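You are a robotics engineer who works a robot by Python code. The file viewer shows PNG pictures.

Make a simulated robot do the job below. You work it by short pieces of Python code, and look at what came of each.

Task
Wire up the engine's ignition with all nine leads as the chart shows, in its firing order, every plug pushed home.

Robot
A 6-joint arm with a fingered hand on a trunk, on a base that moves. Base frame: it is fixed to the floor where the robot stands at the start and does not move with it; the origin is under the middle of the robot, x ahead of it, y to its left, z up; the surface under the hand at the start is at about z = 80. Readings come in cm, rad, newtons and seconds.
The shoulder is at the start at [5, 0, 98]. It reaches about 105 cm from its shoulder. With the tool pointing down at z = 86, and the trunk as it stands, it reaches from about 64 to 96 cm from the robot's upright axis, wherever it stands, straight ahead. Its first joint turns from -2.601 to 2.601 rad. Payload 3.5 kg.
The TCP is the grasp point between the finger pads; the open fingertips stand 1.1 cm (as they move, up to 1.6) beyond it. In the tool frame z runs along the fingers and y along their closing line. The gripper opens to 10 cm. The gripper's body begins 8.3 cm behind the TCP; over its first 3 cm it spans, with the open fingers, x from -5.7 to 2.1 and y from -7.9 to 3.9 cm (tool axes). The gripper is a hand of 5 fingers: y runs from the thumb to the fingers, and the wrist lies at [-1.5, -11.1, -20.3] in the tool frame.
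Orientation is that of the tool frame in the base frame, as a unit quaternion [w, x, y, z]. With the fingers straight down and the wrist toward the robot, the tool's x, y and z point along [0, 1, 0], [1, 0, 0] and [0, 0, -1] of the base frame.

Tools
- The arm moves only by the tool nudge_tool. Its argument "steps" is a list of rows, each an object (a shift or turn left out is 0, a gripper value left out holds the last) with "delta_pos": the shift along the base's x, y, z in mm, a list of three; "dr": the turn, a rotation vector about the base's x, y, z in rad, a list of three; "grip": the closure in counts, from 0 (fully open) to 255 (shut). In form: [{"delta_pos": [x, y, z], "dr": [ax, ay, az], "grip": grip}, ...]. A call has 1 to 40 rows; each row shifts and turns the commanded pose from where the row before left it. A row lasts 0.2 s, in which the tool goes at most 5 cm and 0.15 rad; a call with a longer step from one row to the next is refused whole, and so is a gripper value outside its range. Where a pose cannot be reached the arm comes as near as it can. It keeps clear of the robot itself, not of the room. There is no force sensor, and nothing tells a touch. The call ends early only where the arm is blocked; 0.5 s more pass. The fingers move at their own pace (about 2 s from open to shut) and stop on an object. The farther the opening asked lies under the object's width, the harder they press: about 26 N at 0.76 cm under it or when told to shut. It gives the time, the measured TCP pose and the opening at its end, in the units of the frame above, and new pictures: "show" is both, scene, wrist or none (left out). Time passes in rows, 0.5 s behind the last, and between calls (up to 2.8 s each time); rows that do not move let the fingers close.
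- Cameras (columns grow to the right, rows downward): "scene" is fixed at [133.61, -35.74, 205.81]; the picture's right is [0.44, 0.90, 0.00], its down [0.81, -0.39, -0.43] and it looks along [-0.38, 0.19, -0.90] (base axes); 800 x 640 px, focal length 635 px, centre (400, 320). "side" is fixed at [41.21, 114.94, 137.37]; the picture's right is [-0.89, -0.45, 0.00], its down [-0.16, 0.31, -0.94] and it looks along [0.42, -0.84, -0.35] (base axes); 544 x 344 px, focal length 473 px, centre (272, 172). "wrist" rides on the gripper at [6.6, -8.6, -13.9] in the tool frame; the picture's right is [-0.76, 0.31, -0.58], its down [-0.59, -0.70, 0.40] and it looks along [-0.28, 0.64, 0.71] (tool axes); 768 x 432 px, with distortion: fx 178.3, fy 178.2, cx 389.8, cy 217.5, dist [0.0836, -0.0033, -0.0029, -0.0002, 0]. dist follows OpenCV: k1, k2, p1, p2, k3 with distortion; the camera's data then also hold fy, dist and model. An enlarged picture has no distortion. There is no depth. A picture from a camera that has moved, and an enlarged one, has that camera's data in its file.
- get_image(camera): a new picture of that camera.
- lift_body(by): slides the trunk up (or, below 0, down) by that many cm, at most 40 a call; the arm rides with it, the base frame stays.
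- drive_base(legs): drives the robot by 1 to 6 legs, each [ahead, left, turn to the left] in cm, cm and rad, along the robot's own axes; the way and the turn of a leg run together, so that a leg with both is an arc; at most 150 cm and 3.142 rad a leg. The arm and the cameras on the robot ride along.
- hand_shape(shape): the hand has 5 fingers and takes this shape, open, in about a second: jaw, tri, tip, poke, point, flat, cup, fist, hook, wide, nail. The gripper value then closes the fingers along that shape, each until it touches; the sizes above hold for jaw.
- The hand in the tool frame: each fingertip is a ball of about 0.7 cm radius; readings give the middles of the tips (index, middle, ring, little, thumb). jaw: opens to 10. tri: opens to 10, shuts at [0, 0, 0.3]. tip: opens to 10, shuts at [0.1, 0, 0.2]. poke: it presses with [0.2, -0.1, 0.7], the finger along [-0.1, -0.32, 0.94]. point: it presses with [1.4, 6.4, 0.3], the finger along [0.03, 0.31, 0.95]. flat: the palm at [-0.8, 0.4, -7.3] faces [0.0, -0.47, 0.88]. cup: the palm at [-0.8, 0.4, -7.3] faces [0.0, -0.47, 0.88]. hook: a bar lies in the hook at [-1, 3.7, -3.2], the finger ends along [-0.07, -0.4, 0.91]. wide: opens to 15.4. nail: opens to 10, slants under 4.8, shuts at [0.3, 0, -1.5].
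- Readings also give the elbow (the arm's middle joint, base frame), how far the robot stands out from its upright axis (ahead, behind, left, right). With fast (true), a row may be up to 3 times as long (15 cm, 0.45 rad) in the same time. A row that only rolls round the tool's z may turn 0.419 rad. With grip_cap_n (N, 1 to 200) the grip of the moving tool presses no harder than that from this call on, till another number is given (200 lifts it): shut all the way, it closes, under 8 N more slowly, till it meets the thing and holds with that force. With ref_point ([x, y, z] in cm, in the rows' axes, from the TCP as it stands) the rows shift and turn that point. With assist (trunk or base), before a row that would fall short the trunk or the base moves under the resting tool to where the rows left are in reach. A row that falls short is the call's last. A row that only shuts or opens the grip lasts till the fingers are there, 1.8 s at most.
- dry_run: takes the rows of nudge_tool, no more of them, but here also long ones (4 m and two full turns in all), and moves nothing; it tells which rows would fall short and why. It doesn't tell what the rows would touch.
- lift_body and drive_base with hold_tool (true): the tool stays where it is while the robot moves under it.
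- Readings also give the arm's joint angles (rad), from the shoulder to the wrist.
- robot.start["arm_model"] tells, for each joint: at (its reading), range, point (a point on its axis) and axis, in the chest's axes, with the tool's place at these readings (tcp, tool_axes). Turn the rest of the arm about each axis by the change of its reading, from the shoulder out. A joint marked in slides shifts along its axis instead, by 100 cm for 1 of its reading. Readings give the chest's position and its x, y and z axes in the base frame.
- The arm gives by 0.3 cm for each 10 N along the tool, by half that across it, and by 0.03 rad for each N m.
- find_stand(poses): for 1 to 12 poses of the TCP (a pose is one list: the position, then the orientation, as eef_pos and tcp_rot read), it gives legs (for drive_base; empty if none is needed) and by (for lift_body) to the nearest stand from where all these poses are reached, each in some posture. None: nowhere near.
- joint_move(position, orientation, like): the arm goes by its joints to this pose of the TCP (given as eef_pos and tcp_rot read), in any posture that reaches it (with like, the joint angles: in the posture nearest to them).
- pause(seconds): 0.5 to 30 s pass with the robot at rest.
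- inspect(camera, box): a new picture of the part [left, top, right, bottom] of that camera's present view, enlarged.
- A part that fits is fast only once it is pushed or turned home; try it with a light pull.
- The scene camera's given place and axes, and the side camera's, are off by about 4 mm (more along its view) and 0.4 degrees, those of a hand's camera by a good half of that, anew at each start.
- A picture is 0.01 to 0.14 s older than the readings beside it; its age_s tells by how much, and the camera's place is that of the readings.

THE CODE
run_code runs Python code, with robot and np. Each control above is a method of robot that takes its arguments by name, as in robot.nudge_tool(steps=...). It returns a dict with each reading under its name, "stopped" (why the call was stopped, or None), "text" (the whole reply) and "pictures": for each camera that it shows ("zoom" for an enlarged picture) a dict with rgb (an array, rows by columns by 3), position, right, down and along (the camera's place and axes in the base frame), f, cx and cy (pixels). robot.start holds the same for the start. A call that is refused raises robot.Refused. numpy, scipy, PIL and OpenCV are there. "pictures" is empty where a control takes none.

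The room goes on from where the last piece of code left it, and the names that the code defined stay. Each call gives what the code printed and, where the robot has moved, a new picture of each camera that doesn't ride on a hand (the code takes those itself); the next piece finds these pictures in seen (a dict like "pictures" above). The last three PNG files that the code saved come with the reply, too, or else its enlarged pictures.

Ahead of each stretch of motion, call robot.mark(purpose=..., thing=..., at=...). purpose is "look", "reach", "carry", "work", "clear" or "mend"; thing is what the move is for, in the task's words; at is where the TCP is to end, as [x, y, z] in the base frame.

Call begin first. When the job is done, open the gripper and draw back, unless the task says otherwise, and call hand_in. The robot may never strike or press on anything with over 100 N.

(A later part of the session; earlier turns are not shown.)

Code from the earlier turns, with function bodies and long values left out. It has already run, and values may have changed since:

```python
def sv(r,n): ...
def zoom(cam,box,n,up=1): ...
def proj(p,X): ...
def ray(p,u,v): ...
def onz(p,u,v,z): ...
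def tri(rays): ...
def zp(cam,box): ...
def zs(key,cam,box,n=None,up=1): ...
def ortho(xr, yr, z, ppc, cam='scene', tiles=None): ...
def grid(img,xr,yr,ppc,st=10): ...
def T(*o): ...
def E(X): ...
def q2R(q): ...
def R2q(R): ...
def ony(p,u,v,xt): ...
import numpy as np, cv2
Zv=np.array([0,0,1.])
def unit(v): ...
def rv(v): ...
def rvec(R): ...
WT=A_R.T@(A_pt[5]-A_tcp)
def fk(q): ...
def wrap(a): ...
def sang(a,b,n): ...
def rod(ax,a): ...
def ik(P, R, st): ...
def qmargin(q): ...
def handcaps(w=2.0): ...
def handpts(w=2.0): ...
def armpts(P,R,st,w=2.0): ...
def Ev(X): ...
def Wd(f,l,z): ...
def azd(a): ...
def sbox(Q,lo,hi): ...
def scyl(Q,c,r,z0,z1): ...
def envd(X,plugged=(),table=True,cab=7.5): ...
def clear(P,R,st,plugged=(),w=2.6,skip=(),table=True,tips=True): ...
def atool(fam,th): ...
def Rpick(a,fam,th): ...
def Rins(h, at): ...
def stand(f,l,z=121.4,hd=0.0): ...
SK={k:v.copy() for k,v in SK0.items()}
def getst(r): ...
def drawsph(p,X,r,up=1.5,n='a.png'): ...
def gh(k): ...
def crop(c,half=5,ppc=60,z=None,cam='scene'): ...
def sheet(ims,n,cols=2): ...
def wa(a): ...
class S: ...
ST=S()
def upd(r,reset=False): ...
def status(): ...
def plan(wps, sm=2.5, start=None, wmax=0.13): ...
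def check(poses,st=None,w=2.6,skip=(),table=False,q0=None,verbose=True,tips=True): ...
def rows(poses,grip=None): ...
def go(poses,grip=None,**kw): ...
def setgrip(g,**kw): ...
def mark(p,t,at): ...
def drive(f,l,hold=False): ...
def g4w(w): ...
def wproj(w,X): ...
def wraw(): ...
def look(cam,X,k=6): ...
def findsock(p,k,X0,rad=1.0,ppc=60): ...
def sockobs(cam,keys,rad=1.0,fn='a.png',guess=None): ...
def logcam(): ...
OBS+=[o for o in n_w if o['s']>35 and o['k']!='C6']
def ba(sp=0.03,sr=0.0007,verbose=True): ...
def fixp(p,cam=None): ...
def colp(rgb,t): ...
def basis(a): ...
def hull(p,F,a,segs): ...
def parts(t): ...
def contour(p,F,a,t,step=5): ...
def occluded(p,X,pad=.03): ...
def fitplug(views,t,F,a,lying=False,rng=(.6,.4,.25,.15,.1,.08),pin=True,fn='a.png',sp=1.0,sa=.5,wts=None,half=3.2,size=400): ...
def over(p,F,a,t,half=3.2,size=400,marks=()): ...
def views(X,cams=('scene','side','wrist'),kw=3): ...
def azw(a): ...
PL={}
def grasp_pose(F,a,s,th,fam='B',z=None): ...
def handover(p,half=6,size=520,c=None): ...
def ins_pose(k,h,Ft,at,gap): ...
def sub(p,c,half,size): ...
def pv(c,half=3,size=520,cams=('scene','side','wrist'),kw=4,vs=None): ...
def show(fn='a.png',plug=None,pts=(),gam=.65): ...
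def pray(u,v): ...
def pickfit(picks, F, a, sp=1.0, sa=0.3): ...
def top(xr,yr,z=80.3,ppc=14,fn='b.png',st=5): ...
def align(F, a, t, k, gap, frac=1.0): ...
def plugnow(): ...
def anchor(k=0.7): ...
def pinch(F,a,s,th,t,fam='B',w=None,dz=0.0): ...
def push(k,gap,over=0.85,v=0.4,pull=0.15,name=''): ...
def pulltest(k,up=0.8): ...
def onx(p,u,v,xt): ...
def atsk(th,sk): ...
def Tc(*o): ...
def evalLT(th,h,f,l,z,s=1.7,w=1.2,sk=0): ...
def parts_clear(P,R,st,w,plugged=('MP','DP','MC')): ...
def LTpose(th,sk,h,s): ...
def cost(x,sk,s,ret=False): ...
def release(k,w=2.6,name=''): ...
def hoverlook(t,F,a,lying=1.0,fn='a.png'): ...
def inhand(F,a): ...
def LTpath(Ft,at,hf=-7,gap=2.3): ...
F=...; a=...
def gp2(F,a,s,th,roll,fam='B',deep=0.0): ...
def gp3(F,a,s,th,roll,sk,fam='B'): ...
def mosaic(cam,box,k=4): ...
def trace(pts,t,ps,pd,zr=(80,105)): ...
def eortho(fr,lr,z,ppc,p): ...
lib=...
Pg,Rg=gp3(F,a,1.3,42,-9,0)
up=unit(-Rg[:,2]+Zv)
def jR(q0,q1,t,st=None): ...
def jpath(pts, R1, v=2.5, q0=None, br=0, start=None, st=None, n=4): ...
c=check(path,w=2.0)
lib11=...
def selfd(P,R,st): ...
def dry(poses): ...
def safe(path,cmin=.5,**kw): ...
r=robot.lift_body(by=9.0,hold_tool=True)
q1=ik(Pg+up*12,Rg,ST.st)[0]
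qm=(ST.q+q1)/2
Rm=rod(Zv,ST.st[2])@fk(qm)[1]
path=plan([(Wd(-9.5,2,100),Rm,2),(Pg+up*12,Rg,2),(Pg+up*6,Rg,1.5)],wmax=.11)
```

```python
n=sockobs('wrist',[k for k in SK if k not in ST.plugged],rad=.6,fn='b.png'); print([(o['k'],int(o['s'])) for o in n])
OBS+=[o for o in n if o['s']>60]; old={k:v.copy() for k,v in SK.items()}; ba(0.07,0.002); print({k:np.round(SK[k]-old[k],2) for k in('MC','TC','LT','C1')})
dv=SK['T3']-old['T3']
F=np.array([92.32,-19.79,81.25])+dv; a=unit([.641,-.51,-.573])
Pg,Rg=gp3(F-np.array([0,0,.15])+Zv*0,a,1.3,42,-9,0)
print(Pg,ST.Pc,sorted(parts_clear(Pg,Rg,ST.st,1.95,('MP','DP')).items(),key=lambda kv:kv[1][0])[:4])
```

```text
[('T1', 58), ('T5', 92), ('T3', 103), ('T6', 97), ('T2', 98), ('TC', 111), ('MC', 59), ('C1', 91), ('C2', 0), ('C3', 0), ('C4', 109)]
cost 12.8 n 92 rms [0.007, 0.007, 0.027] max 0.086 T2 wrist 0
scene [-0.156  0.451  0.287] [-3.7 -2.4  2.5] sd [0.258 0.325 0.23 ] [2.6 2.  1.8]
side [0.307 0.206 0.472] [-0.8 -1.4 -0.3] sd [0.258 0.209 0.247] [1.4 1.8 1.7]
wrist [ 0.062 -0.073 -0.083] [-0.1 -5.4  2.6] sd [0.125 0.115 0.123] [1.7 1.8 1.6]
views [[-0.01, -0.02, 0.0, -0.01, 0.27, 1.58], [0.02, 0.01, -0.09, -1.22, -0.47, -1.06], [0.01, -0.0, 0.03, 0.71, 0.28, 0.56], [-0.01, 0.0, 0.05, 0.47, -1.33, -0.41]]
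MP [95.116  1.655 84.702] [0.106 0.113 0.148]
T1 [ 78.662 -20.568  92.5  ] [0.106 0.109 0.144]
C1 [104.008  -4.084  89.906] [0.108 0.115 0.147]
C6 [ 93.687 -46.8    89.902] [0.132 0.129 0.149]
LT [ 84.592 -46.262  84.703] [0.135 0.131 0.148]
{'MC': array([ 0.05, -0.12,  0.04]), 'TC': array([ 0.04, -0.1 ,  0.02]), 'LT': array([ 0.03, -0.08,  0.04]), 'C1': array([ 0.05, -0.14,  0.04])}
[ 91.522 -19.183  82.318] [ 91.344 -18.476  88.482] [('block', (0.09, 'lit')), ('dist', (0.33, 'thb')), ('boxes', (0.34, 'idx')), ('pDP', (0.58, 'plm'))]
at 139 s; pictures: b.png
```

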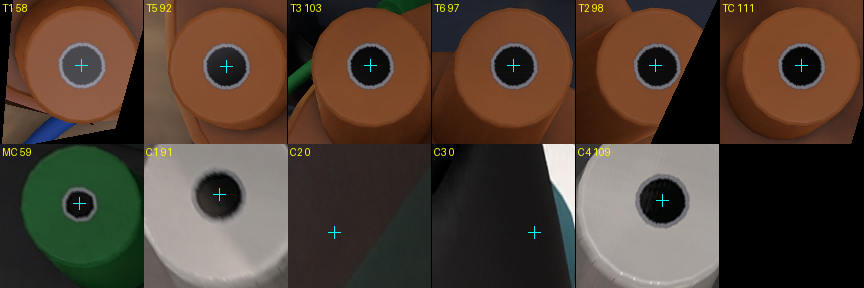

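```python
EO=(SK['C1']+SK['C6'])/2; EO[2]=0
path=plan([(Pg+up*2,Rg,1.0),(Pg,Rg,.5)],sm=1.5)
if safe(path,0.05,w=1.95):
    go(path); vs=views(F-1.3*a,kw=3); sheet([handover(p,half=4.5) for p in vs],'a.png',3); print(ST.tips)
```

```text
rows 10 clear (0.15, 'block', 'lit', 9) qmargin (np.float64(-0.011), 9, array([ 0.96,  1.36,  0.  ,  0.33,  0.52, -1.48, -2.07])) jump 0.01 qend [ 0.96  1.36  0.    0.33  0.52 -1.48 -2.07]
   self 1.08
at 139 s; pictures: none, as the robot has not moved
```

```python
drive(-77,44,hold=True); anchor(.5)
path=plan([(Pg+up*4,Rg,1.0),(Pg+up*2,Rg,1.0),(Pg,Rg,.5)],sm=1.5)
if safe(path,0.05,w=1.95):
    go(path); vs=views(F-1.3*a,kw=3); sheet([handover(p,half=4.5) for p in vs],'a.png',3); print(ST.tips)
```

```text
t 140.5 P [ 91.35 -18.36  88.45] E [-8.947  5.131 88.45 ] err [0. 0. 0.] rerr [0. 0. 0.] w 2.25 stopped None
   q [ 0.915  1.428  0.     0.288  0.525 -1.501 -1.995] stand [-77.116  44.077 121.   ] 0.001 idx [0.04 1.69 0.32] thb [-0.02 -1.88  0.32]
anchor: cam-tcp [-0.042 -0.147  0.134] Pc [ 91.339 -18.397  88.483]
rows 10 clear (0.15, 'block', 'lit', 9) qmargin (np.float64(0.108), 9, array([ 0.92,  1.35,  0.  ,  0.31,  0.53, -1.46, -2.04])) jump 0.01 qend [ 0.92  1.35  0.    0.31  0.53 -1.46 -2.04]
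   self 1.05
t 143.4 P [ 91.47 -19.13  82.29] E [-8.65  4.41 82.29] err [-0.052  0.053 -0.028] rerr [-0.003  0.002 -0.   ] w 2.25 stopped None
   q [ 0.918  1.351  0.     0.309  0.524 -1.454 -2.04 ] stand [-77.119  44.046 121.   ] 0.001 idx [0.04 1.69 0.32] thb [-0.02 -1.88  0.32]
[[ 0.04  1.69  0.32]
 [-0.9  -1.19 -3.32]
 [-2.35 -1.56 -4.08]
 [-3.29 -1.57 -4.87]
 [-0.02 -1.88  0.32]]
at 143 s; pictures: scene, side, a.png
```

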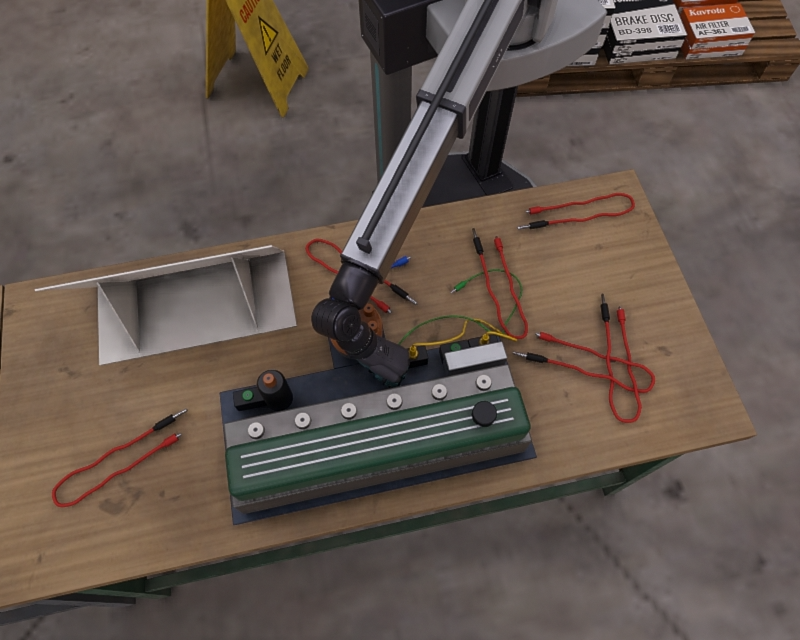

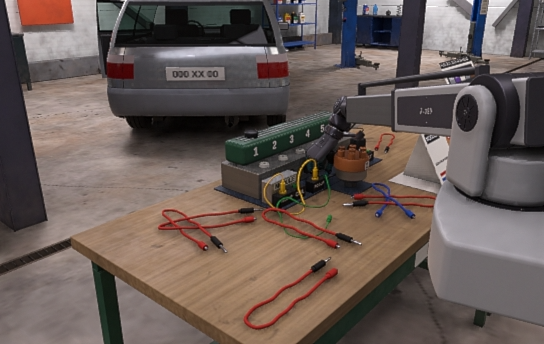

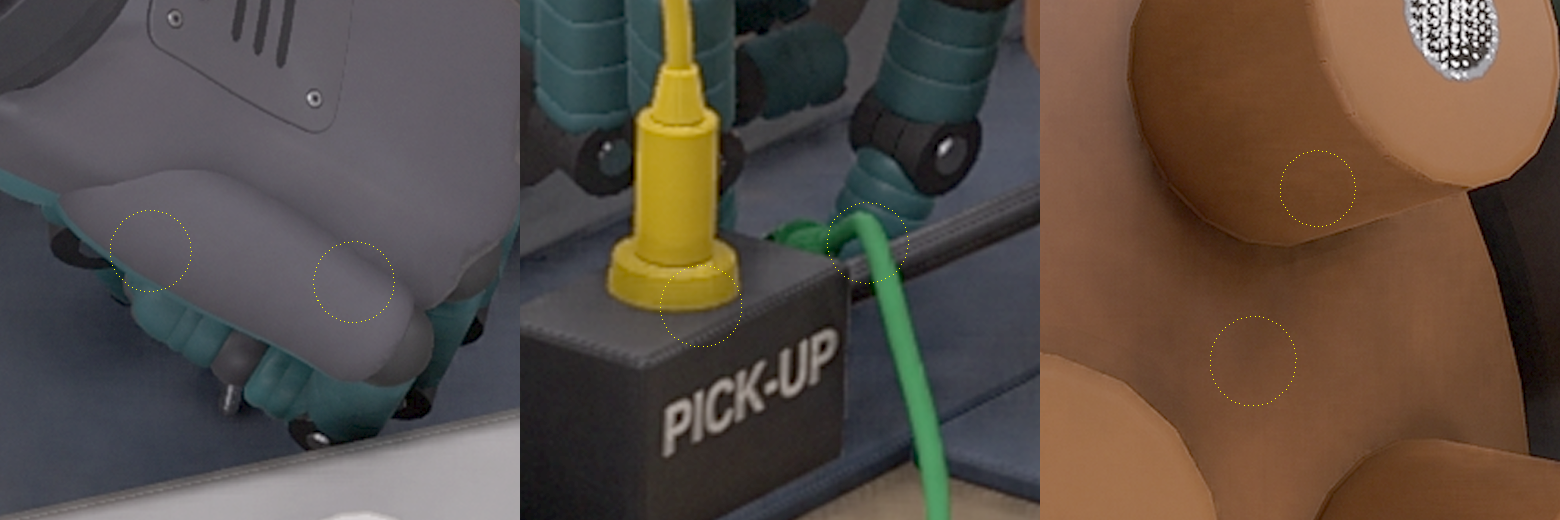

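```python
r=robot.nudge_tool(steps=[{'grip':g4w(0.62)},{},{},{}]); upd(r); status()
ST.at=Rg.T@a; ST.Ft=Rg.T@(F-ST.Pc); ST.Ft[1]=ST.tips[[0,4],1].mean(); ST.t='green'
if ST.w>0.3:
    mark('carry','green lead plug to module COIL',SK['MC']+Zv*1.5)
    go(plan([(ST.Pc+up*8,None,1.0)],sm=1.5))
F,a=plugnow(); pv(F-a*.8,3.0); show('a.png',(F,a,'green'))
```

```text
t 145.5 P [ 91.47 -19.13  82.28] E [-8.65  4.41 82.28] err [-0.052  0.053 -0.038] rerr [-0.003  0.002 -0.   ] w 1.12 stopped None
   q [ 0.918  1.351  0.     0.309  0.524 -1.454 -2.04 ] stand [-77.119  44.046 121.   ] 0.001 idx [0.04 1.06 0.16] thb [ 0.03 -1.02  0.23]
t 148.0 P [ 91.42 -18.6   90.17] E [-8.823  4.914 90.17 ] err [ 0.052 -0.147 -0.113] rerr [-0.002 -0.001 -0.   ] w 0.95 stopped None
   q [ 0.913  1.45   0.     0.29   0.52  -1.538 -1.988] stand [-77.121  44.056 121.   ] 0.001 idx [0.11 1.19 0.3 ] thb [-0.01 -1.02  0.26]
at 148 s; pictures: scene, side, a.png
```

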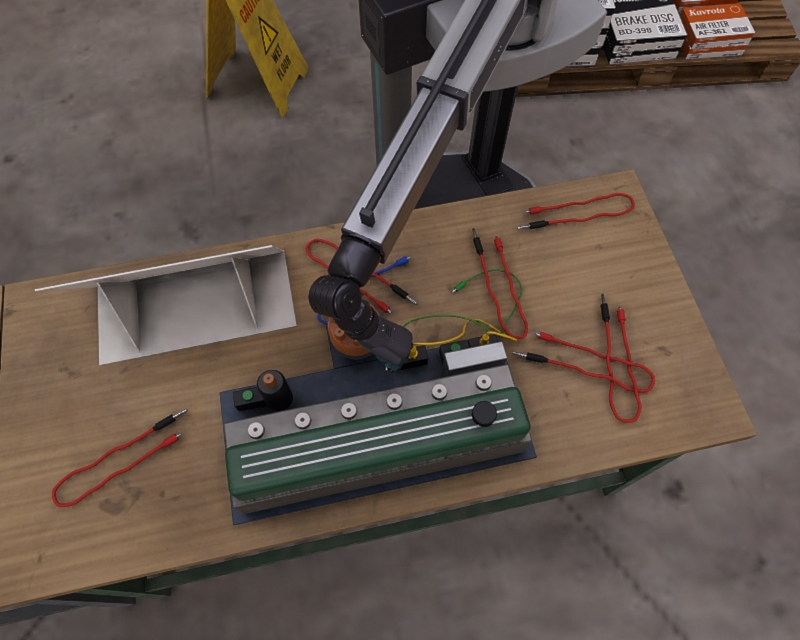

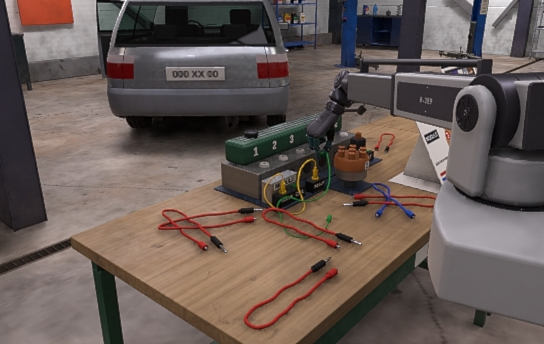

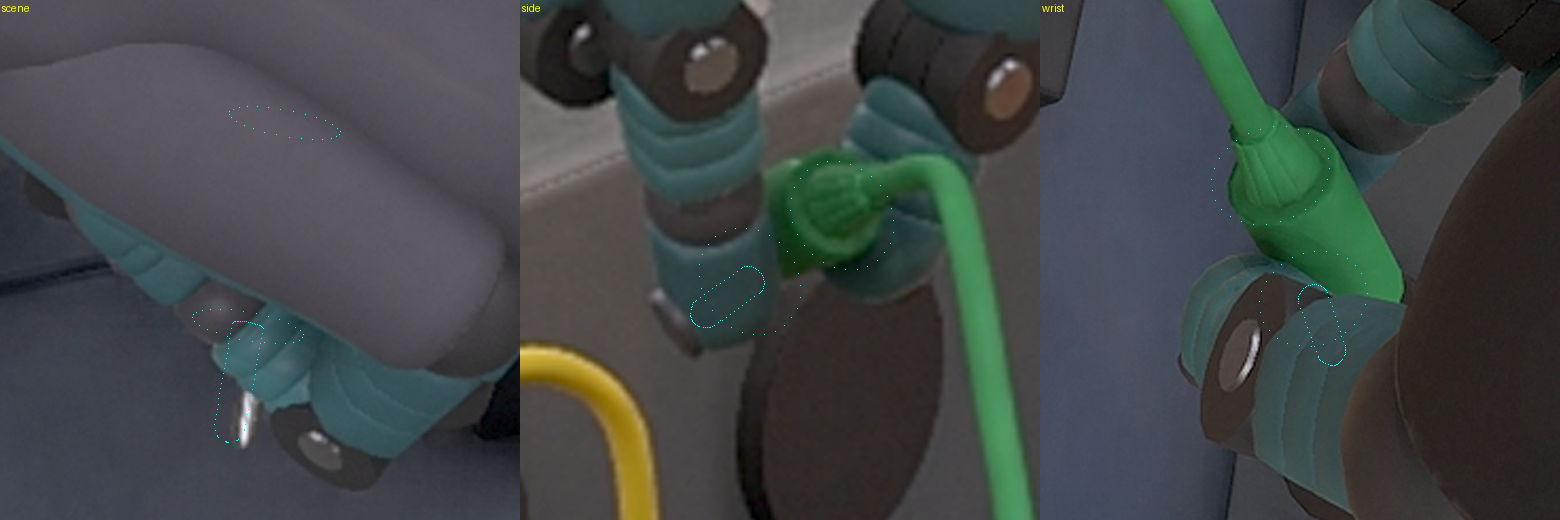

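```python
F,a=pickfit([(1.4,244,447),(-2.45,836,200),(-3.35,868,188),(-2.45,1282,176),(-3.35,1252,130),(None,1340,262)],F,a,sp=2,sa=1)
inhand(F,a); show('a.png',(F,a,'green'))
ST.Ft=ST.Rc.T@(F-ST.Pc); ST.at=ST.Rc.T@a
Ph,Ri=ins_pose('MC',0,ST.Ft,ST.at,1.4+1.2)
q1=ik(Ph+Zv*5,Ri,ST.st)[0]; print(ST.q,q1)
qm=(ST.q*3+q1)/4; qm[5]=-1.2; Rm=rod(Zv,ST.st[2])@fk(qm)[1]; qm2=(ST.q+q1)/2; qm2[5]=-0.95; Rm2=rod(Zv,ST.st[2])@fk(qm2)[1]; qm3=(ST.q+3*q1)/4; Rm3=rod(Zv,ST.st[2])@fk(qm3)[1]
path=plan([(Wd(-12,9,96),Rm,2),(Wd(-16,14,97),Rm2,2),(Wd(-16,18,96),Rm3,2),(Wd(-12,19.5,93),Ri,2),(Ph,Ri,1.0)],wmax=.12); print(safe(path,w=1))
for P,R in path[::3]: print(Ev(P)[0],Ev(R@ST.at+EO)[0],round(selfd(P,R,ST.st),1))
```

```text
resid [0.09, 0.01, 0.1, 0.04, 0.08, 0.03]
Ft [-1.18   0.206  0.494] at [-0.829  0.043  0.558] theta 34.0 grip s 1.14 tips off axis [ 0.282 -0.072  0.425]
[ 0.913  1.45   0.     0.29   0.52  -1.538 -1.988] [ 0.552  1.231  0.     0.021 -1.13  -0.423  2.53 ]
rows 38 clear (1.11, 'module', 'thb', 37) qmargin (np.float64(0.001), 29, array([ 0.58,  1.27,  0.  ,  0.  , -0.88, -0.5 ,  2.07])) jump 0.24 qend [ 0.55  1.14  0.    0.04 -1.33 -0.39  2.75]
   self -0.43
False
[-8.977  5.133 90.411] [ 0.82  -0.338 -0.461] 0.6
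[-9.835  6.231 91.999] [ 0.654 -0.574 -0.492] -0.2
[-10.847   7.526  93.869] [ 0.381 -0.78  -0.496] -0.4
[-11.884   8.85   95.669] [ 0.06  -0.884 -0.464] 0.5
[-13.317  10.646  96.329] [-0.219 -0.883 -0.416] 3.2
[-14.847  12.559  96.712] [-0.471 -0.791 -0.39 ] 4.3
[-15.971  14.416  96.88 ] [-0.647 -0.632 -0.427] 5.3
[-16.     16.127  96.468] [-0.667 -0.472 -0.577] 6.2
[-15.886  17.77   95.982] [-0.601 -0.32  -0.732] 6.8
[-14.364  18.614  94.773] [-0.386 -0.173 -0.906] 6.8
[-12.556  19.287  93.403] [-0.098 -0.037 -0.995] 6.4
[-11.089  19.482  91.181] [-0.  0. -1.] 6.1
[-9.977 19.459 88.962] [-0.  0. -1.] 6.1
at 148 s; pictures: a.png
```

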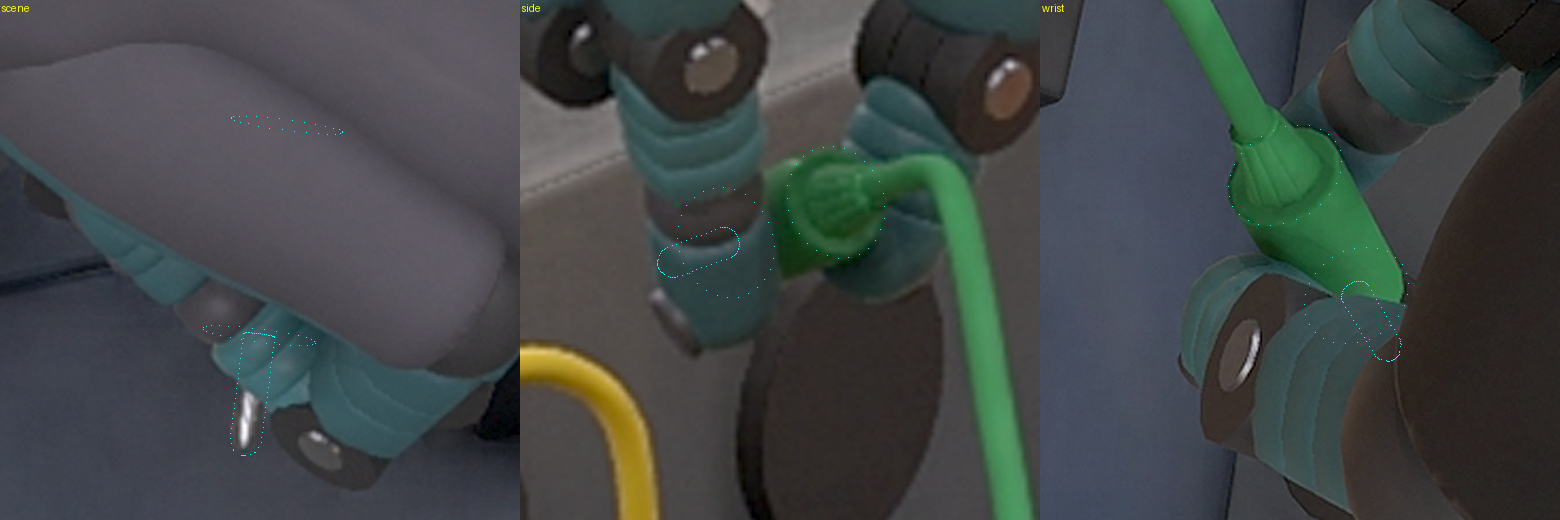

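```python
path=plan([(Wd(-11.5,8.5,96),Rm,2),(Wd(-13.5,13,98),Rm2,2),(Wd(-13.5,17,97),Rm3,2),(Wd(-11,19.5,93),Ri,2),(Ph,Ri,1.0)],wmax=.11)
Pe,Re=ins_pose('MC',0,ST.Ft,ST.at,0); print(sorted(parts_clear(Pe,Re,ST.st,1,('MP','DP')).items(),key=lambda kv:kv[1][0])[:4])
if safe(path,w=1):
    go(path); anchor(.5); F,a=plugnow(); pv(F+Zv*.3,3.0); show('a.png',(F,a,'green'),[SK['MC']])
```

```text
[('module', (0.52, 'thb')), ('sMC', (0.66, 'idx')), ('pMP', (1.83, 'thb')), ('boxes', (2.03, 'thb'))]
rows 40 clear (1.11, 'module', 'thb', 39) qmargin (np.float64(0.063), 32, array([ 0.57,  1.26,  0.  ,  0.01, -0.95, -0.47,  2.22])) jump 0.22 qend [ 0.55  1.14  0.    0.04 -1.33 -0.39  2.75]
   self -0.44
t 156.8 P [93.68 -4.36 88.73] E [-9.958 19.287 88.73 ] err [-0.109 -0.149 -0.052] rerr [0.002 0.003 0.003] w 0.53 stopped None
   q [ 0.559  1.141  0.     0.04  -1.311 -0.386  2.723] stand [-77.107  44.213 121.08 ] 0.001 idx [0.16 1.05 0.29] thb [ 0.05 -1.17  0.27]
anchor: cam-tcp [ 0.038 -0.08   0.075] Pc [93.744 -4.306 88.775]
at 157 s; pictures: scene, side, a.png
```

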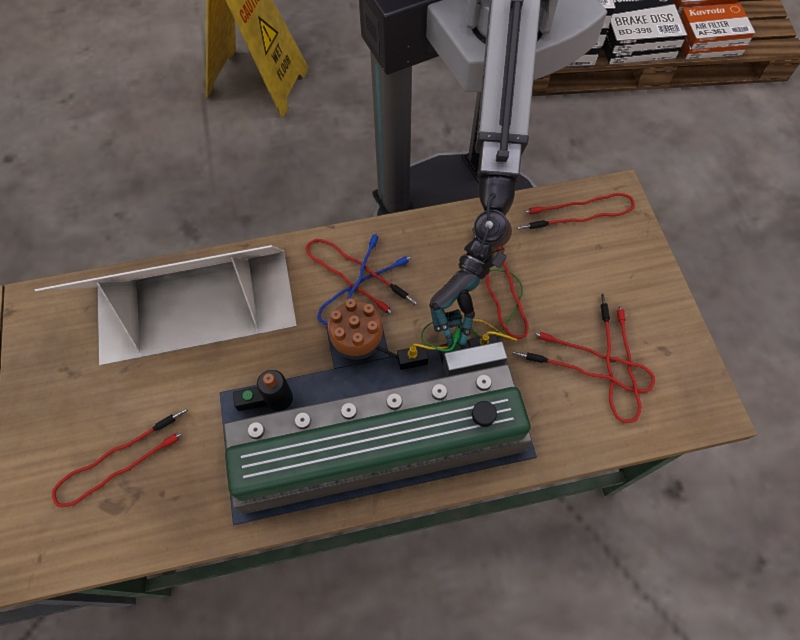

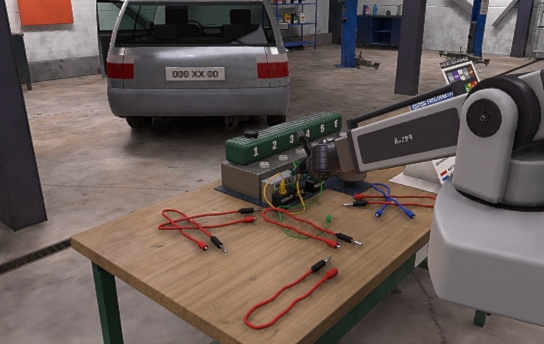

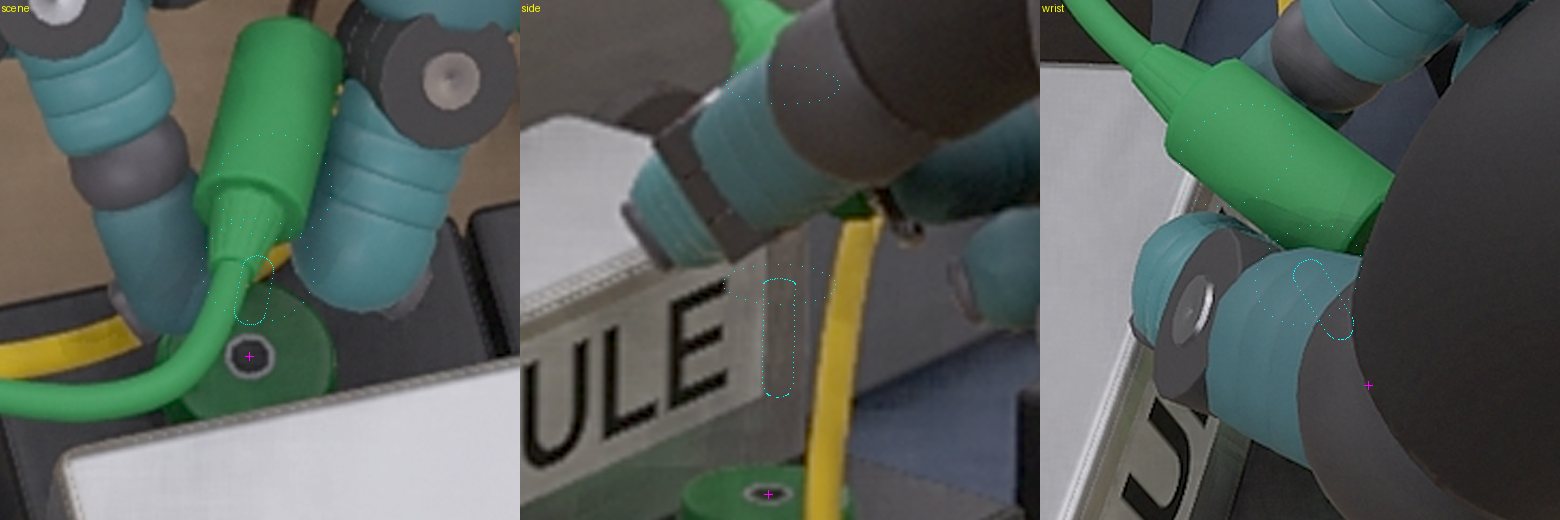

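```python
pv(ST.P-ST.R[:,2]*2,7,size=520,kw=1.6); show('a.png')
top((70,104),(-22,24),z=83,ppc=24,st=5,fn='b.png')
t_=robot.start; 
Fo=np.array([92.37,-19.89,81.27]);ao=unit([.641,-.51,-.573]); c=np.array([91.47,-19.13,82.28])+Rg@np.array([.035,.02,.195]); d=c-Fo; print('pocket offset',Rg.T@(d-(d@ao)*ao))
```

```text
pocket offset [0.008 0.03  0.009]
at 157 s; pictures: a.png, b.png
```

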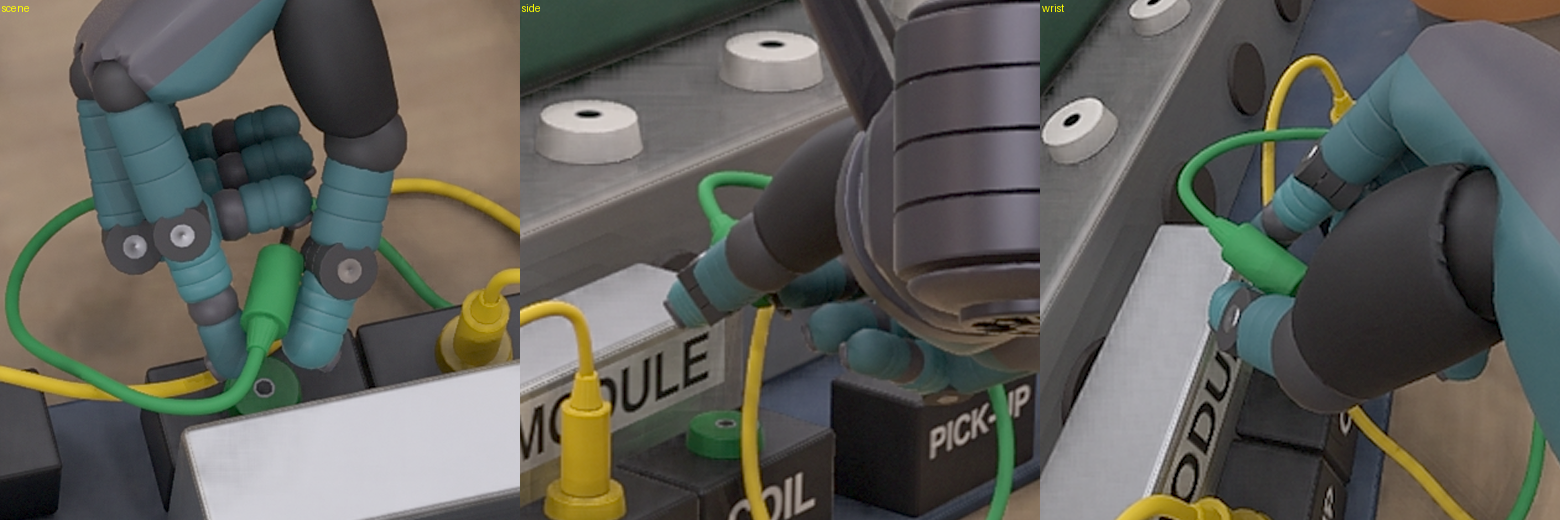

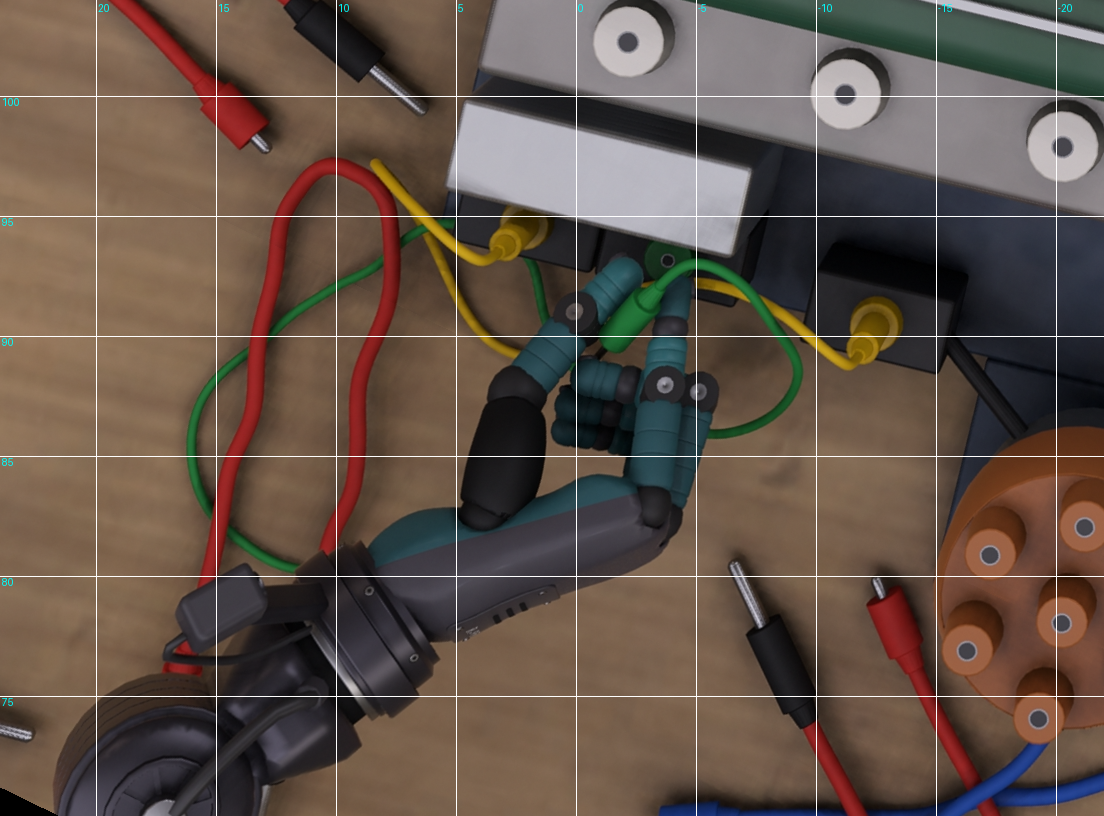

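```python
F,a=plugnow(); pv(F+Zv*.3,3.0)
F,a=pickfit([(-3.35,233,262),(-2.45,250,200),(0,288,38),(1.4,908,240),(-3.35,735,10),(-3.35,1150,62),(-2.45,1205,105),(None,1385,215)],F+Zv,unit([-.7,.3,-.6]),sp=3,sa=1)
inhand(F,a); print(F,a,azw(a)+13.7); show('a.png',(F,a,'green'))
ST.Ft=ST.Rc.T@(F-ST.Pc); ST.at=ST.Rc.T@a
Fk,ak,info,im=fitplug(views([71,13.7,80.7],cams=('scene','side')),'black',[70.4,13.8,80.65],wa(168),lying=True,fn='b.png',rng=(1,.6,.4,.25,.15,.1,.08)); print(Ev(Fk),azw(ak)+13.7,info)
```

```text
resid [0.07, 0.07, 0.08, 0.18, 0.19, 0.01, 0.06, 0.19]
Ft [-0.414 -0.667 -1.963] at [-0.726 -0.396 -0.561] theta -37.7 grip s 1.88 tips off axis [-0.845 -0.137  1.189]
[92.049 -3.268 89.386] [-0.737  0.62  -0.269] 153.65095888029992
[[-36.656  31.572  80.68 ]] 174.95788779132013 [('side', 62, 0.04)]
at 157 s; pictures: a.png, b.png
```

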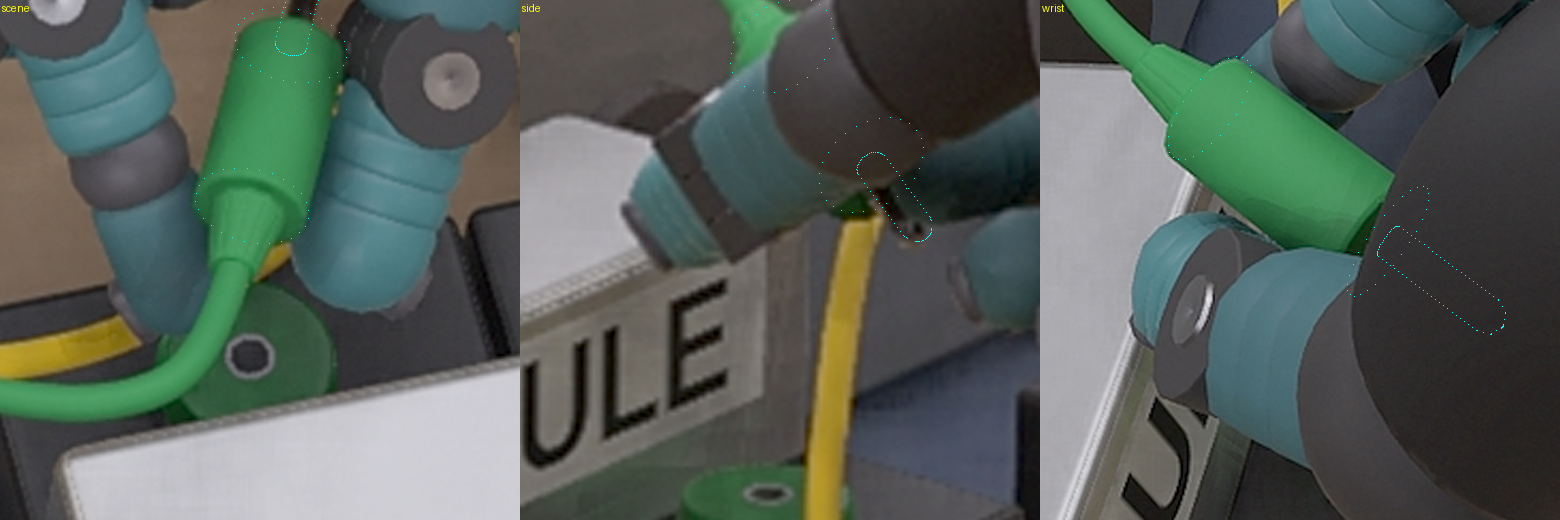

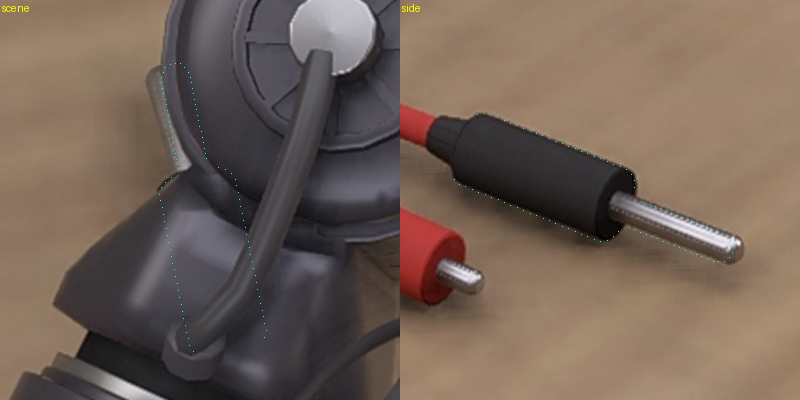

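```python
def yawR(d): return rod(Zv,np.radians(d))
R1_=yawR(112)@ST.Rc; Ftgt=Wd(-35,26.3,85.0); P1=Ftgt-R1_@ST.Ft
print(Ev(P1),sorted(parts_clear(P1,R1_,ST.st,.6,('MP','DP')).items(),key=lambda kv:kv[1][0])[:3],ik(P1,R1_,ST.st)[0])
mark('mend','green lead plug, lay it nose-down for a regrip',P1)
path=plan([(Wd(-14,20,94),yawR(15)@ST.Rc,1.5),(Wd(-24,24,94),yawR(65)@ST.Rc,1.5),(P1+Zv*4,R1_,1.5),(P1,R1_,1)],wmax=.1)
ok=safe(path,w=.6,table=True); print(ok)
for P,R in path[::3]: print(Ev(P)[0],np.round(ik(P,R,ST.st)[0],2))
```

```text
[[-35.141  28.282  84.389]] [('table', (2.38, 'lit')), ('dist', (13.72, 'boom')), ('sT1', (13.91, 'boom'))] [ 1.082  1.089  0.     0.085  0.911 -1.715 -1.004]
rows 29 clear (1.43, 'module', 'thb', 0) qmargin (np.float64(-0.161), 8, array([ 0.86,  1.19,  0.  , -0.03,  1.21, -0.42, -0.18])) jump 0.84 qend [ 1.08  1.09  0.    0.08  0.91 -1.71 -1.  ]
   self -1.61
False
[-10.095  19.384  89.013] [ 0.56  1.14  0.    0.04 -1.32 -0.37  2.72]
[-12.39   19.746  91.944] [ 0.64  1.17  0.    0.   -1.02 -0.19  2.32]
[-15.363  20.545  93.999] [ 0.76  1.2   0.   -0.03  0.85 -0.18  0.31]
[-18.726  21.89   94.   ] [ 0.9   1.19  0.   -0.03  1.24 -0.54 -0.28]
[-22.09   23.236  94.   ] [ 1.01  1.21  0.   -0.02  1.22 -0.9  -0.44]
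[-25.61   24.619  93.189] [ 1.07  1.21  0.    0.01  1.17 -1.21 -0.58]
[-29.336  26.051  91.313] [ 1.1   1.19  0.    0.03  1.09 -1.45 -0.72]
[-33.062  27.483  89.436] [ 1.1   1.17  0.    0.06  0.99 -1.66 -0.87]
[-35.141  28.282  87.088] [ 1.08  1.13  0.    0.07  0.92 -1.74 -0.97]
[-35.141  28.282  84.591] [ 1.08  1.09  0.    0.08  0.91 -1.72 -1.  ]
at 157 s; pictures: none, as the robot has not moved
```

```python
for yw in (90,105):
  R1_=yawR(yw)@ST.Rc; az=154+yw; Ftgt=Wd(-35,31.3,85.0)+azd(az)*5.2; P1=Ftgt-R1_@ST.Ft
  path=plan([(Wd(-14,20,94),yawR(yw*.13)@ST.Rc,1.5),(Wd(-26,23,94),yawR(yw*.58)@ST.Rc,1.5),(P1+Zv*4,R1_,1.5),(P1,R1_,1)],wmax=.1)
  for f,l in [(-92,25),(-96,20),(-96,30),(-92,15)]:
    st_=stand(f,l,121); q0=ik(ST.Pc,ST.Rc,st_)[0]; c=check(path,st=st_,q0=q0,w=.6,table=True,verbose=False)
    Pg_,Rg_=grasp_pose(Wd(*Ev(Ftgt)[0][:2],80.6),unit(azd(az)-.2*Zv),1.35,58)
    print(yw,(f,l),c[:3],np.round(c[3],2),'self',round(min(selfd(P,R,st_) for P,R in path),2),'pick',np.round(ik(Pg_,Rg_,st_)[0],2))
```

```text
90 (-92, 25) (1.44, np.float64(-0.116), np.float64(0.7431177574369068)) [ 0.6   1.02  0.    0.01  1.3  -1.02 -0.73] self 3.22 pick [-0.15  1.11  0.    0.08 -1.03 -1.35  0.93]
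90 (-96, 20) (1.44, np.float64(0.013), np.float64(0.6586379198379406)) [ 0.46  1.04  0.    0.04  1.33 -0.91 -0.67] self 3.62 pick [-0.21  1.15  0.    0.13 -1.   -1.42  0.92]
90 (-96, 30) (1.44, np.float64(0.134), np.float64(0.5780954926672175)) [ 0.67  1.07  0.    0.06  1.25 -1.09 -0.69] self 3.08 pick [-0.03  1.13  0.    0.1  -1.06 -1.27  0.86]
90 (-92, 15) (1.44, np.float64(-0.195), np.float64(0.8256474962203297)) [ 0.36  0.99  0.   -0.01  1.42 -0.81 -0.71] self 3.79 pick [-0.32  1.14  0.    0.12 -0.96 -1.5   0.98]
105 (-92, 25) (1.43, np.float64(-0.01), np.float64(0.7719925527537255)) [ 0.61  1.08  0.    0.07  1.17 -1.26 -0.75] self 2.26 pick [-0.14  1.08  0.    0.05 -1.12 -1.13  0.84]
105 (-96, 20) (1.43, np.float64(0.122), np.float64(0.7084112456172615)) [ 0.49  1.09  0.    0.09  1.21 -1.16 -0.69] self 2.81 pick [-0.2   1.12  0.    0.1  -1.09 -1.2   0.82]
105 (-96, 30) (1.43, np.float64(0.244), np.float64(0.6364980501322206)) [ 0.67  1.12  0.    0.12  1.14 -1.32 -0.73] self 2.05 pick [-0.02  1.1   0.    0.07 -1.15 -1.03  0.76]
105 (-92, 15) (1.43, np.float64(-0.093), np.float64(0.8459207310566366)) [ 0.41  1.05  0.    0.05  1.26 -1.08 -0.71] self 3.06 pick [-0.33  1.12  0.    0.09 -1.05 -1.29  0.88]
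at 157 s; pictures: none, as the robot has not moved
```

```python
drive(-96,28,hold=True)
yw=100; R1_=yawR(yw)@ST.Rc; az=154+yw; Ftgt=Wd(-35,31.3,84.6)+azd(az)*5.2; P1=Ftgt-R1_@ST.Ft
path=plan([(Wd(-14,20,94),yawR(yw*.13)@ST.Rc,1.5),(Wd(-26,23,94),yawR(yw*.58)@ST.Rc,1.5),(P1+Zv*4,R1_,1.5),(P1,R1_,1)],wmax=.07)
c=check(path,w=.6,table=True)
if c[0]>1 and c[1]>.02 and dry(path):
    go(path); anchor(.6); F,a=plugnow(); pv(F-Zv*1.5,6,kw=1.8); show('a.png',(F,a,'green'))
```

```text
t 162.2 P [93.92 -4.54 88.82] E [-9.683 19.168 88.82 ] err [0. 0. 0.] rerr [0. 0. 0.] w 0.53 stopped None
   q [ 0.218  1.243  0.     0.194 -1.19  -0.717  2.73 ] stand [-95.719  28.213 121.01 ] -0.005 idx [0.16 1.05 0.29] thb [ 0.05 -1.17  0.27]
rows 33 clear (1.32, 'module', 'thb', 0) qmargin (np.float64(0.166), 16, array([ 0.54,  1.24,  0.  ,  0.03,  1.16, -0.54, -0.17])) jump 0.48 qend [ 0.64  1.09  0.    0.09  1.19 -1.21 -0.72]
t 169.1 P [70.06 10.41 83.91] E [-36.379  28.119  83.91 ] err [-0.254 -0.092 -0.074] rerr [ 0.001 -0.005  0.001] w 0.53 stopped None
   q [ 0.642  1.087  0.     0.093  1.19  -1.215 -0.724] stand [-95.749  28.206 121.01 ] -0.005 idx [0.16 1.05 0.29] thb [ 0.05 -1.17  0.27]
anchor: cam-tcp [ 0.03  -0.289  0.015] Pc [70.17  10.36  83.944]
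at 169 s; pictures: scene, side, a.png
```

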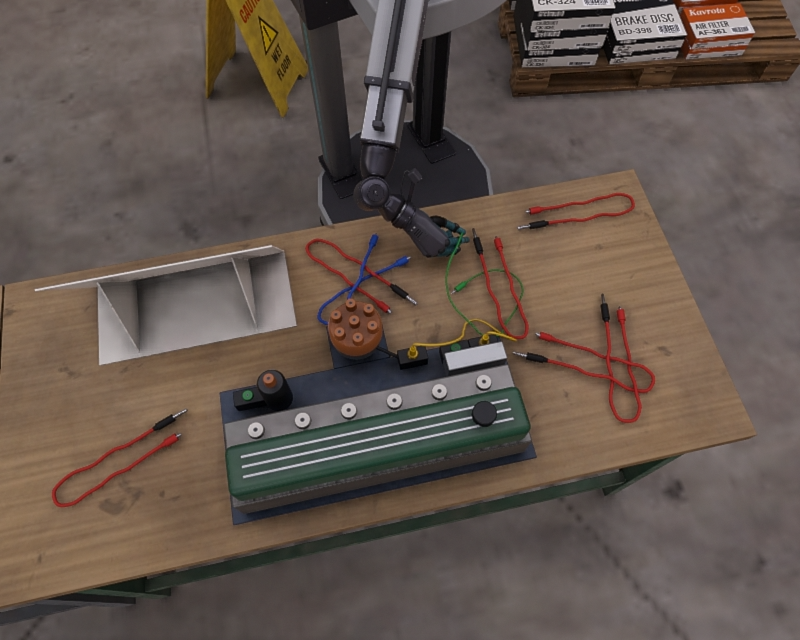

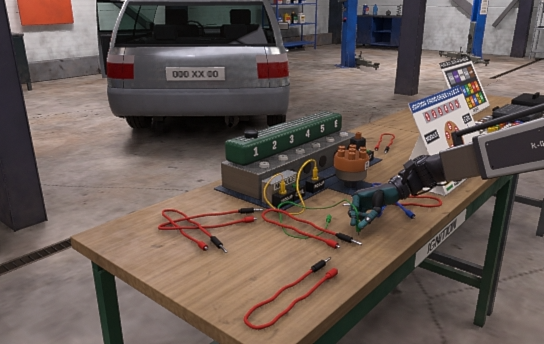

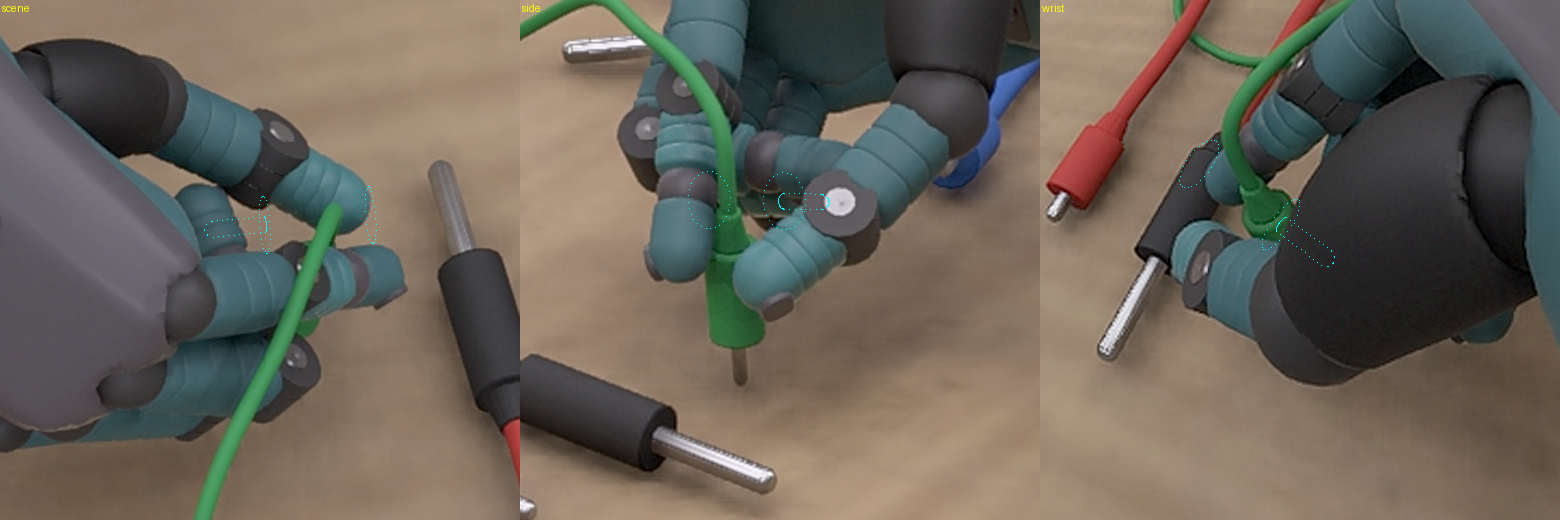

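```python
F,a=pickfit([(1.4,741,385),(0,738,338),(-2.45,733,257),(-3.35,729,213),(-3.35,1251,188),(-2.45,1268,212)],ST.P-Zv*2,-Zv,sp=3,sa=.5)
inhand(F,a); print(F,a,Ev(F))
pv(F+Zv*1.5,3.5,kw=3); show('a.png',(F,a,'green'))
```

```text
resid [0.04, 0.02, 0.19, 0.08, 0.06, 0.06]
Ft [-3.046  0.349  0.308] at [-0.913 -0.029  0.406] theta 24.0 grip s 2.88 tips off axis [ 0.524 -0.492  1.142]
[70.174  8.944 81.072] [-0.082 -0.168 -0.982] [[-35.925  26.72   81.072]]
at 169 s; pictures: a.png
```

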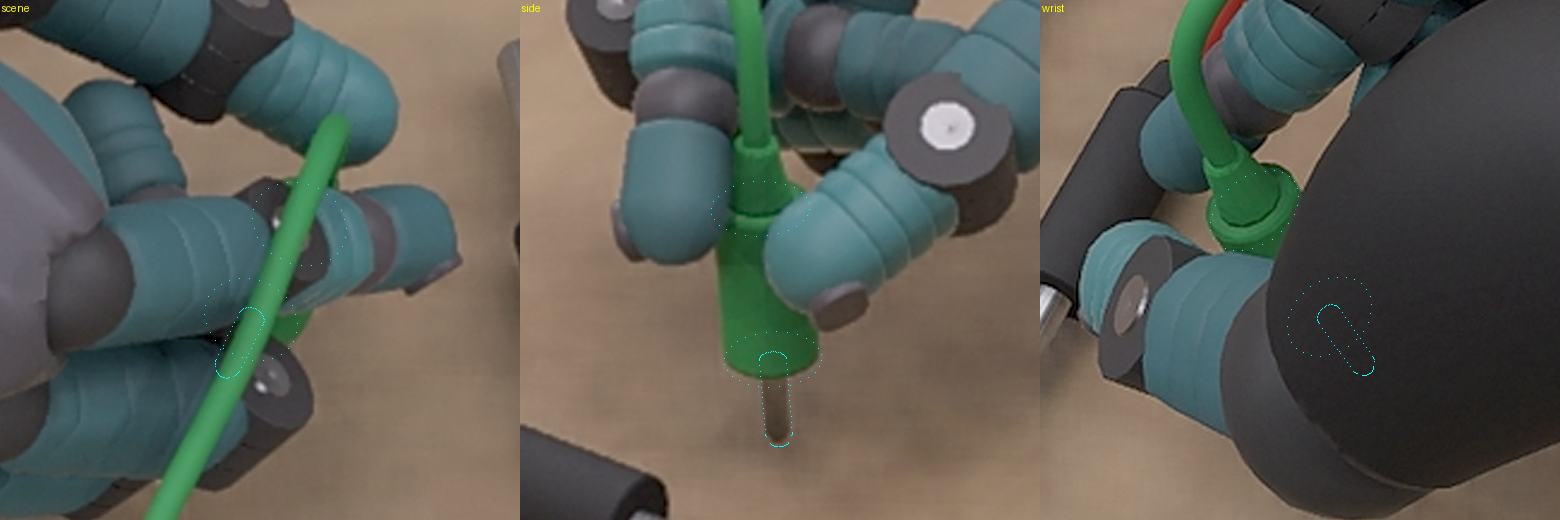

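```python
PL['G1']=(F,a)
lib=lib.replace("D['coil']=scyl(Q0,Ev(SK['CT'])[0],2.55,80,90.3)-.3","D['coil']=scyl(Q0,Ev(SK['CT'])[0],2.35,80,90.1)-.5"); open('lib.py','w').write(lib); exec(lib)
for th in (55,62,68,75,82):
  for (f,l,z) in ((-77,46,121),(-80,36,121),(-83,26,121)):
    for h in range(40,-25,-2):
        P,R=LTpose(th,0,h,1.6); st_=stand(f,l,z)
        ch=min(parts_clear(P+Zv*dz,R,st_,0.6)['chart'][0] for dz in (0,2.5,5,8,11))
        if ch>=0.8:
            print(th,(f,l,z),'h',h,'chart',ch,'coil',[parts_clear(P+Zv*dz,R,st_,0.6)['coil'][0] for dz in (0,1,2.3)],'sCT',parts_clear(P,R,st_,0.6)['sCT'],'q',np.round(ik(P,R,st_)[0],2)); break
```

```text
55 (-77, 46, 121) h -4 chart 1.02 coil [-0.66, -0.5, -0.34] sCT (1.3, 'thb') q [ 1.09  1.33  0.    0.32 -0.21 -0.49  1.14]
55 (-80, 36, 121) h -4 chart 0.94 coil [-0.66, -0.5, -0.34] sCT (1.3, 'thb') q [ 0.97  1.32  0.    0.27 -0.4  -0.51  1.38]
55 (-83, 26, 121) h -8 chart 1.08 coil [-0.97, -0.73, -0.48] sCT (0.99, 'thb') q [ 0.82  1.31  0.    0.24 -0.65 -0.61  1.75]
62 (-77, 46, 121) h 2 chart 1.16 coil [-0.57, -0.36, -0.19] sCT (1.33, 'thb') q [ 1.1   1.36  0.    0.33 -0.15 -0.58  0.94]
62 (-80, 36, 121) h 0 chart 0.91 coil [-0.71, -0.47, -0.26] sCT (1.18, 'thb') q [ 0.97  1.34  0.    0.28 -0.35 -0.6   1.22]
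62 (-83, 26, 121) h -4 chart 1.03 coil [-1.0, -0.69, -0.38] sCT (0.89, 'thb') q [ 0.82  1.33  0.    0.25 -0.56 -0.69  1.55]
68 (-77, 46, 121) h 8 chart 0.95 coil [-0.45, -0.23, -0.06] sCT (1.39, 'thb') q [ 1.1   1.37  0.    0.34 -0.12 -0.64  0.77]
68 (-80, 36, 121) h 4 chart 1.09 coil [-0.71, -0.43, -0.18] sCT (1.11, 'thb') q [ 0.97  1.36  0.    0.29 -0.33 -0.67  1.09]
68 (-83, 26, 121) h -2 chart 0.85 coil [-1.06, -0.71, -0.35] sCT (0.71, 'thb') q [ 0.81  1.35  0.    0.26 -0.54 -0.77  1.44]
75 (-77, 46, 121) h 16 chart 0.99 coil [-0.31, -0.07, 0.08] sCT (1.48, 'thb') q [ 1.09  1.39  0.    0.35 -0.1  -0.7   0.57]
75 (-80, 36, 121) h 10 chart 0.93 coil [-0.65, -0.35, -0.09] sCT (1.09, 'thb') q [ 0.96  1.38  0.    0.3  -0.32 -0.74  0.92]
75 (-83, 26, 121) h 4 chart 0.8 coil [-0.93, -0.6, -0.25] sCT (0.71, 'thb') q [ 0.81  1.37  0.    0.27 -0.5  -0.83  1.25]
82 (-77, 46, 121) h 24 chart 1.04 coil [-0.24, 0.03, 0.2] sCT (1.5, 'thb') q [ 1.09  1.4   0.    0.36 -0.11 -0.74  0.4 ]
82 (-80, 36, 121) h 18 chart 1.16 coil [-0.55, -0.24, 0.02] sCT (1.13, 'thb') q [ 0.96  1.39  0.    0.31 -0.3  -0.78  0.73]
82 (-83, 26, 121) h 10 chart 1.11 coil [-0.87, -0.55, -0.18] sCT (0.66, 'thb') q [ 0.81  1.38  0.    0.28 -0.49 -0.89  1.09]
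at 169 s; pictures: none, as the robot has not moved
```

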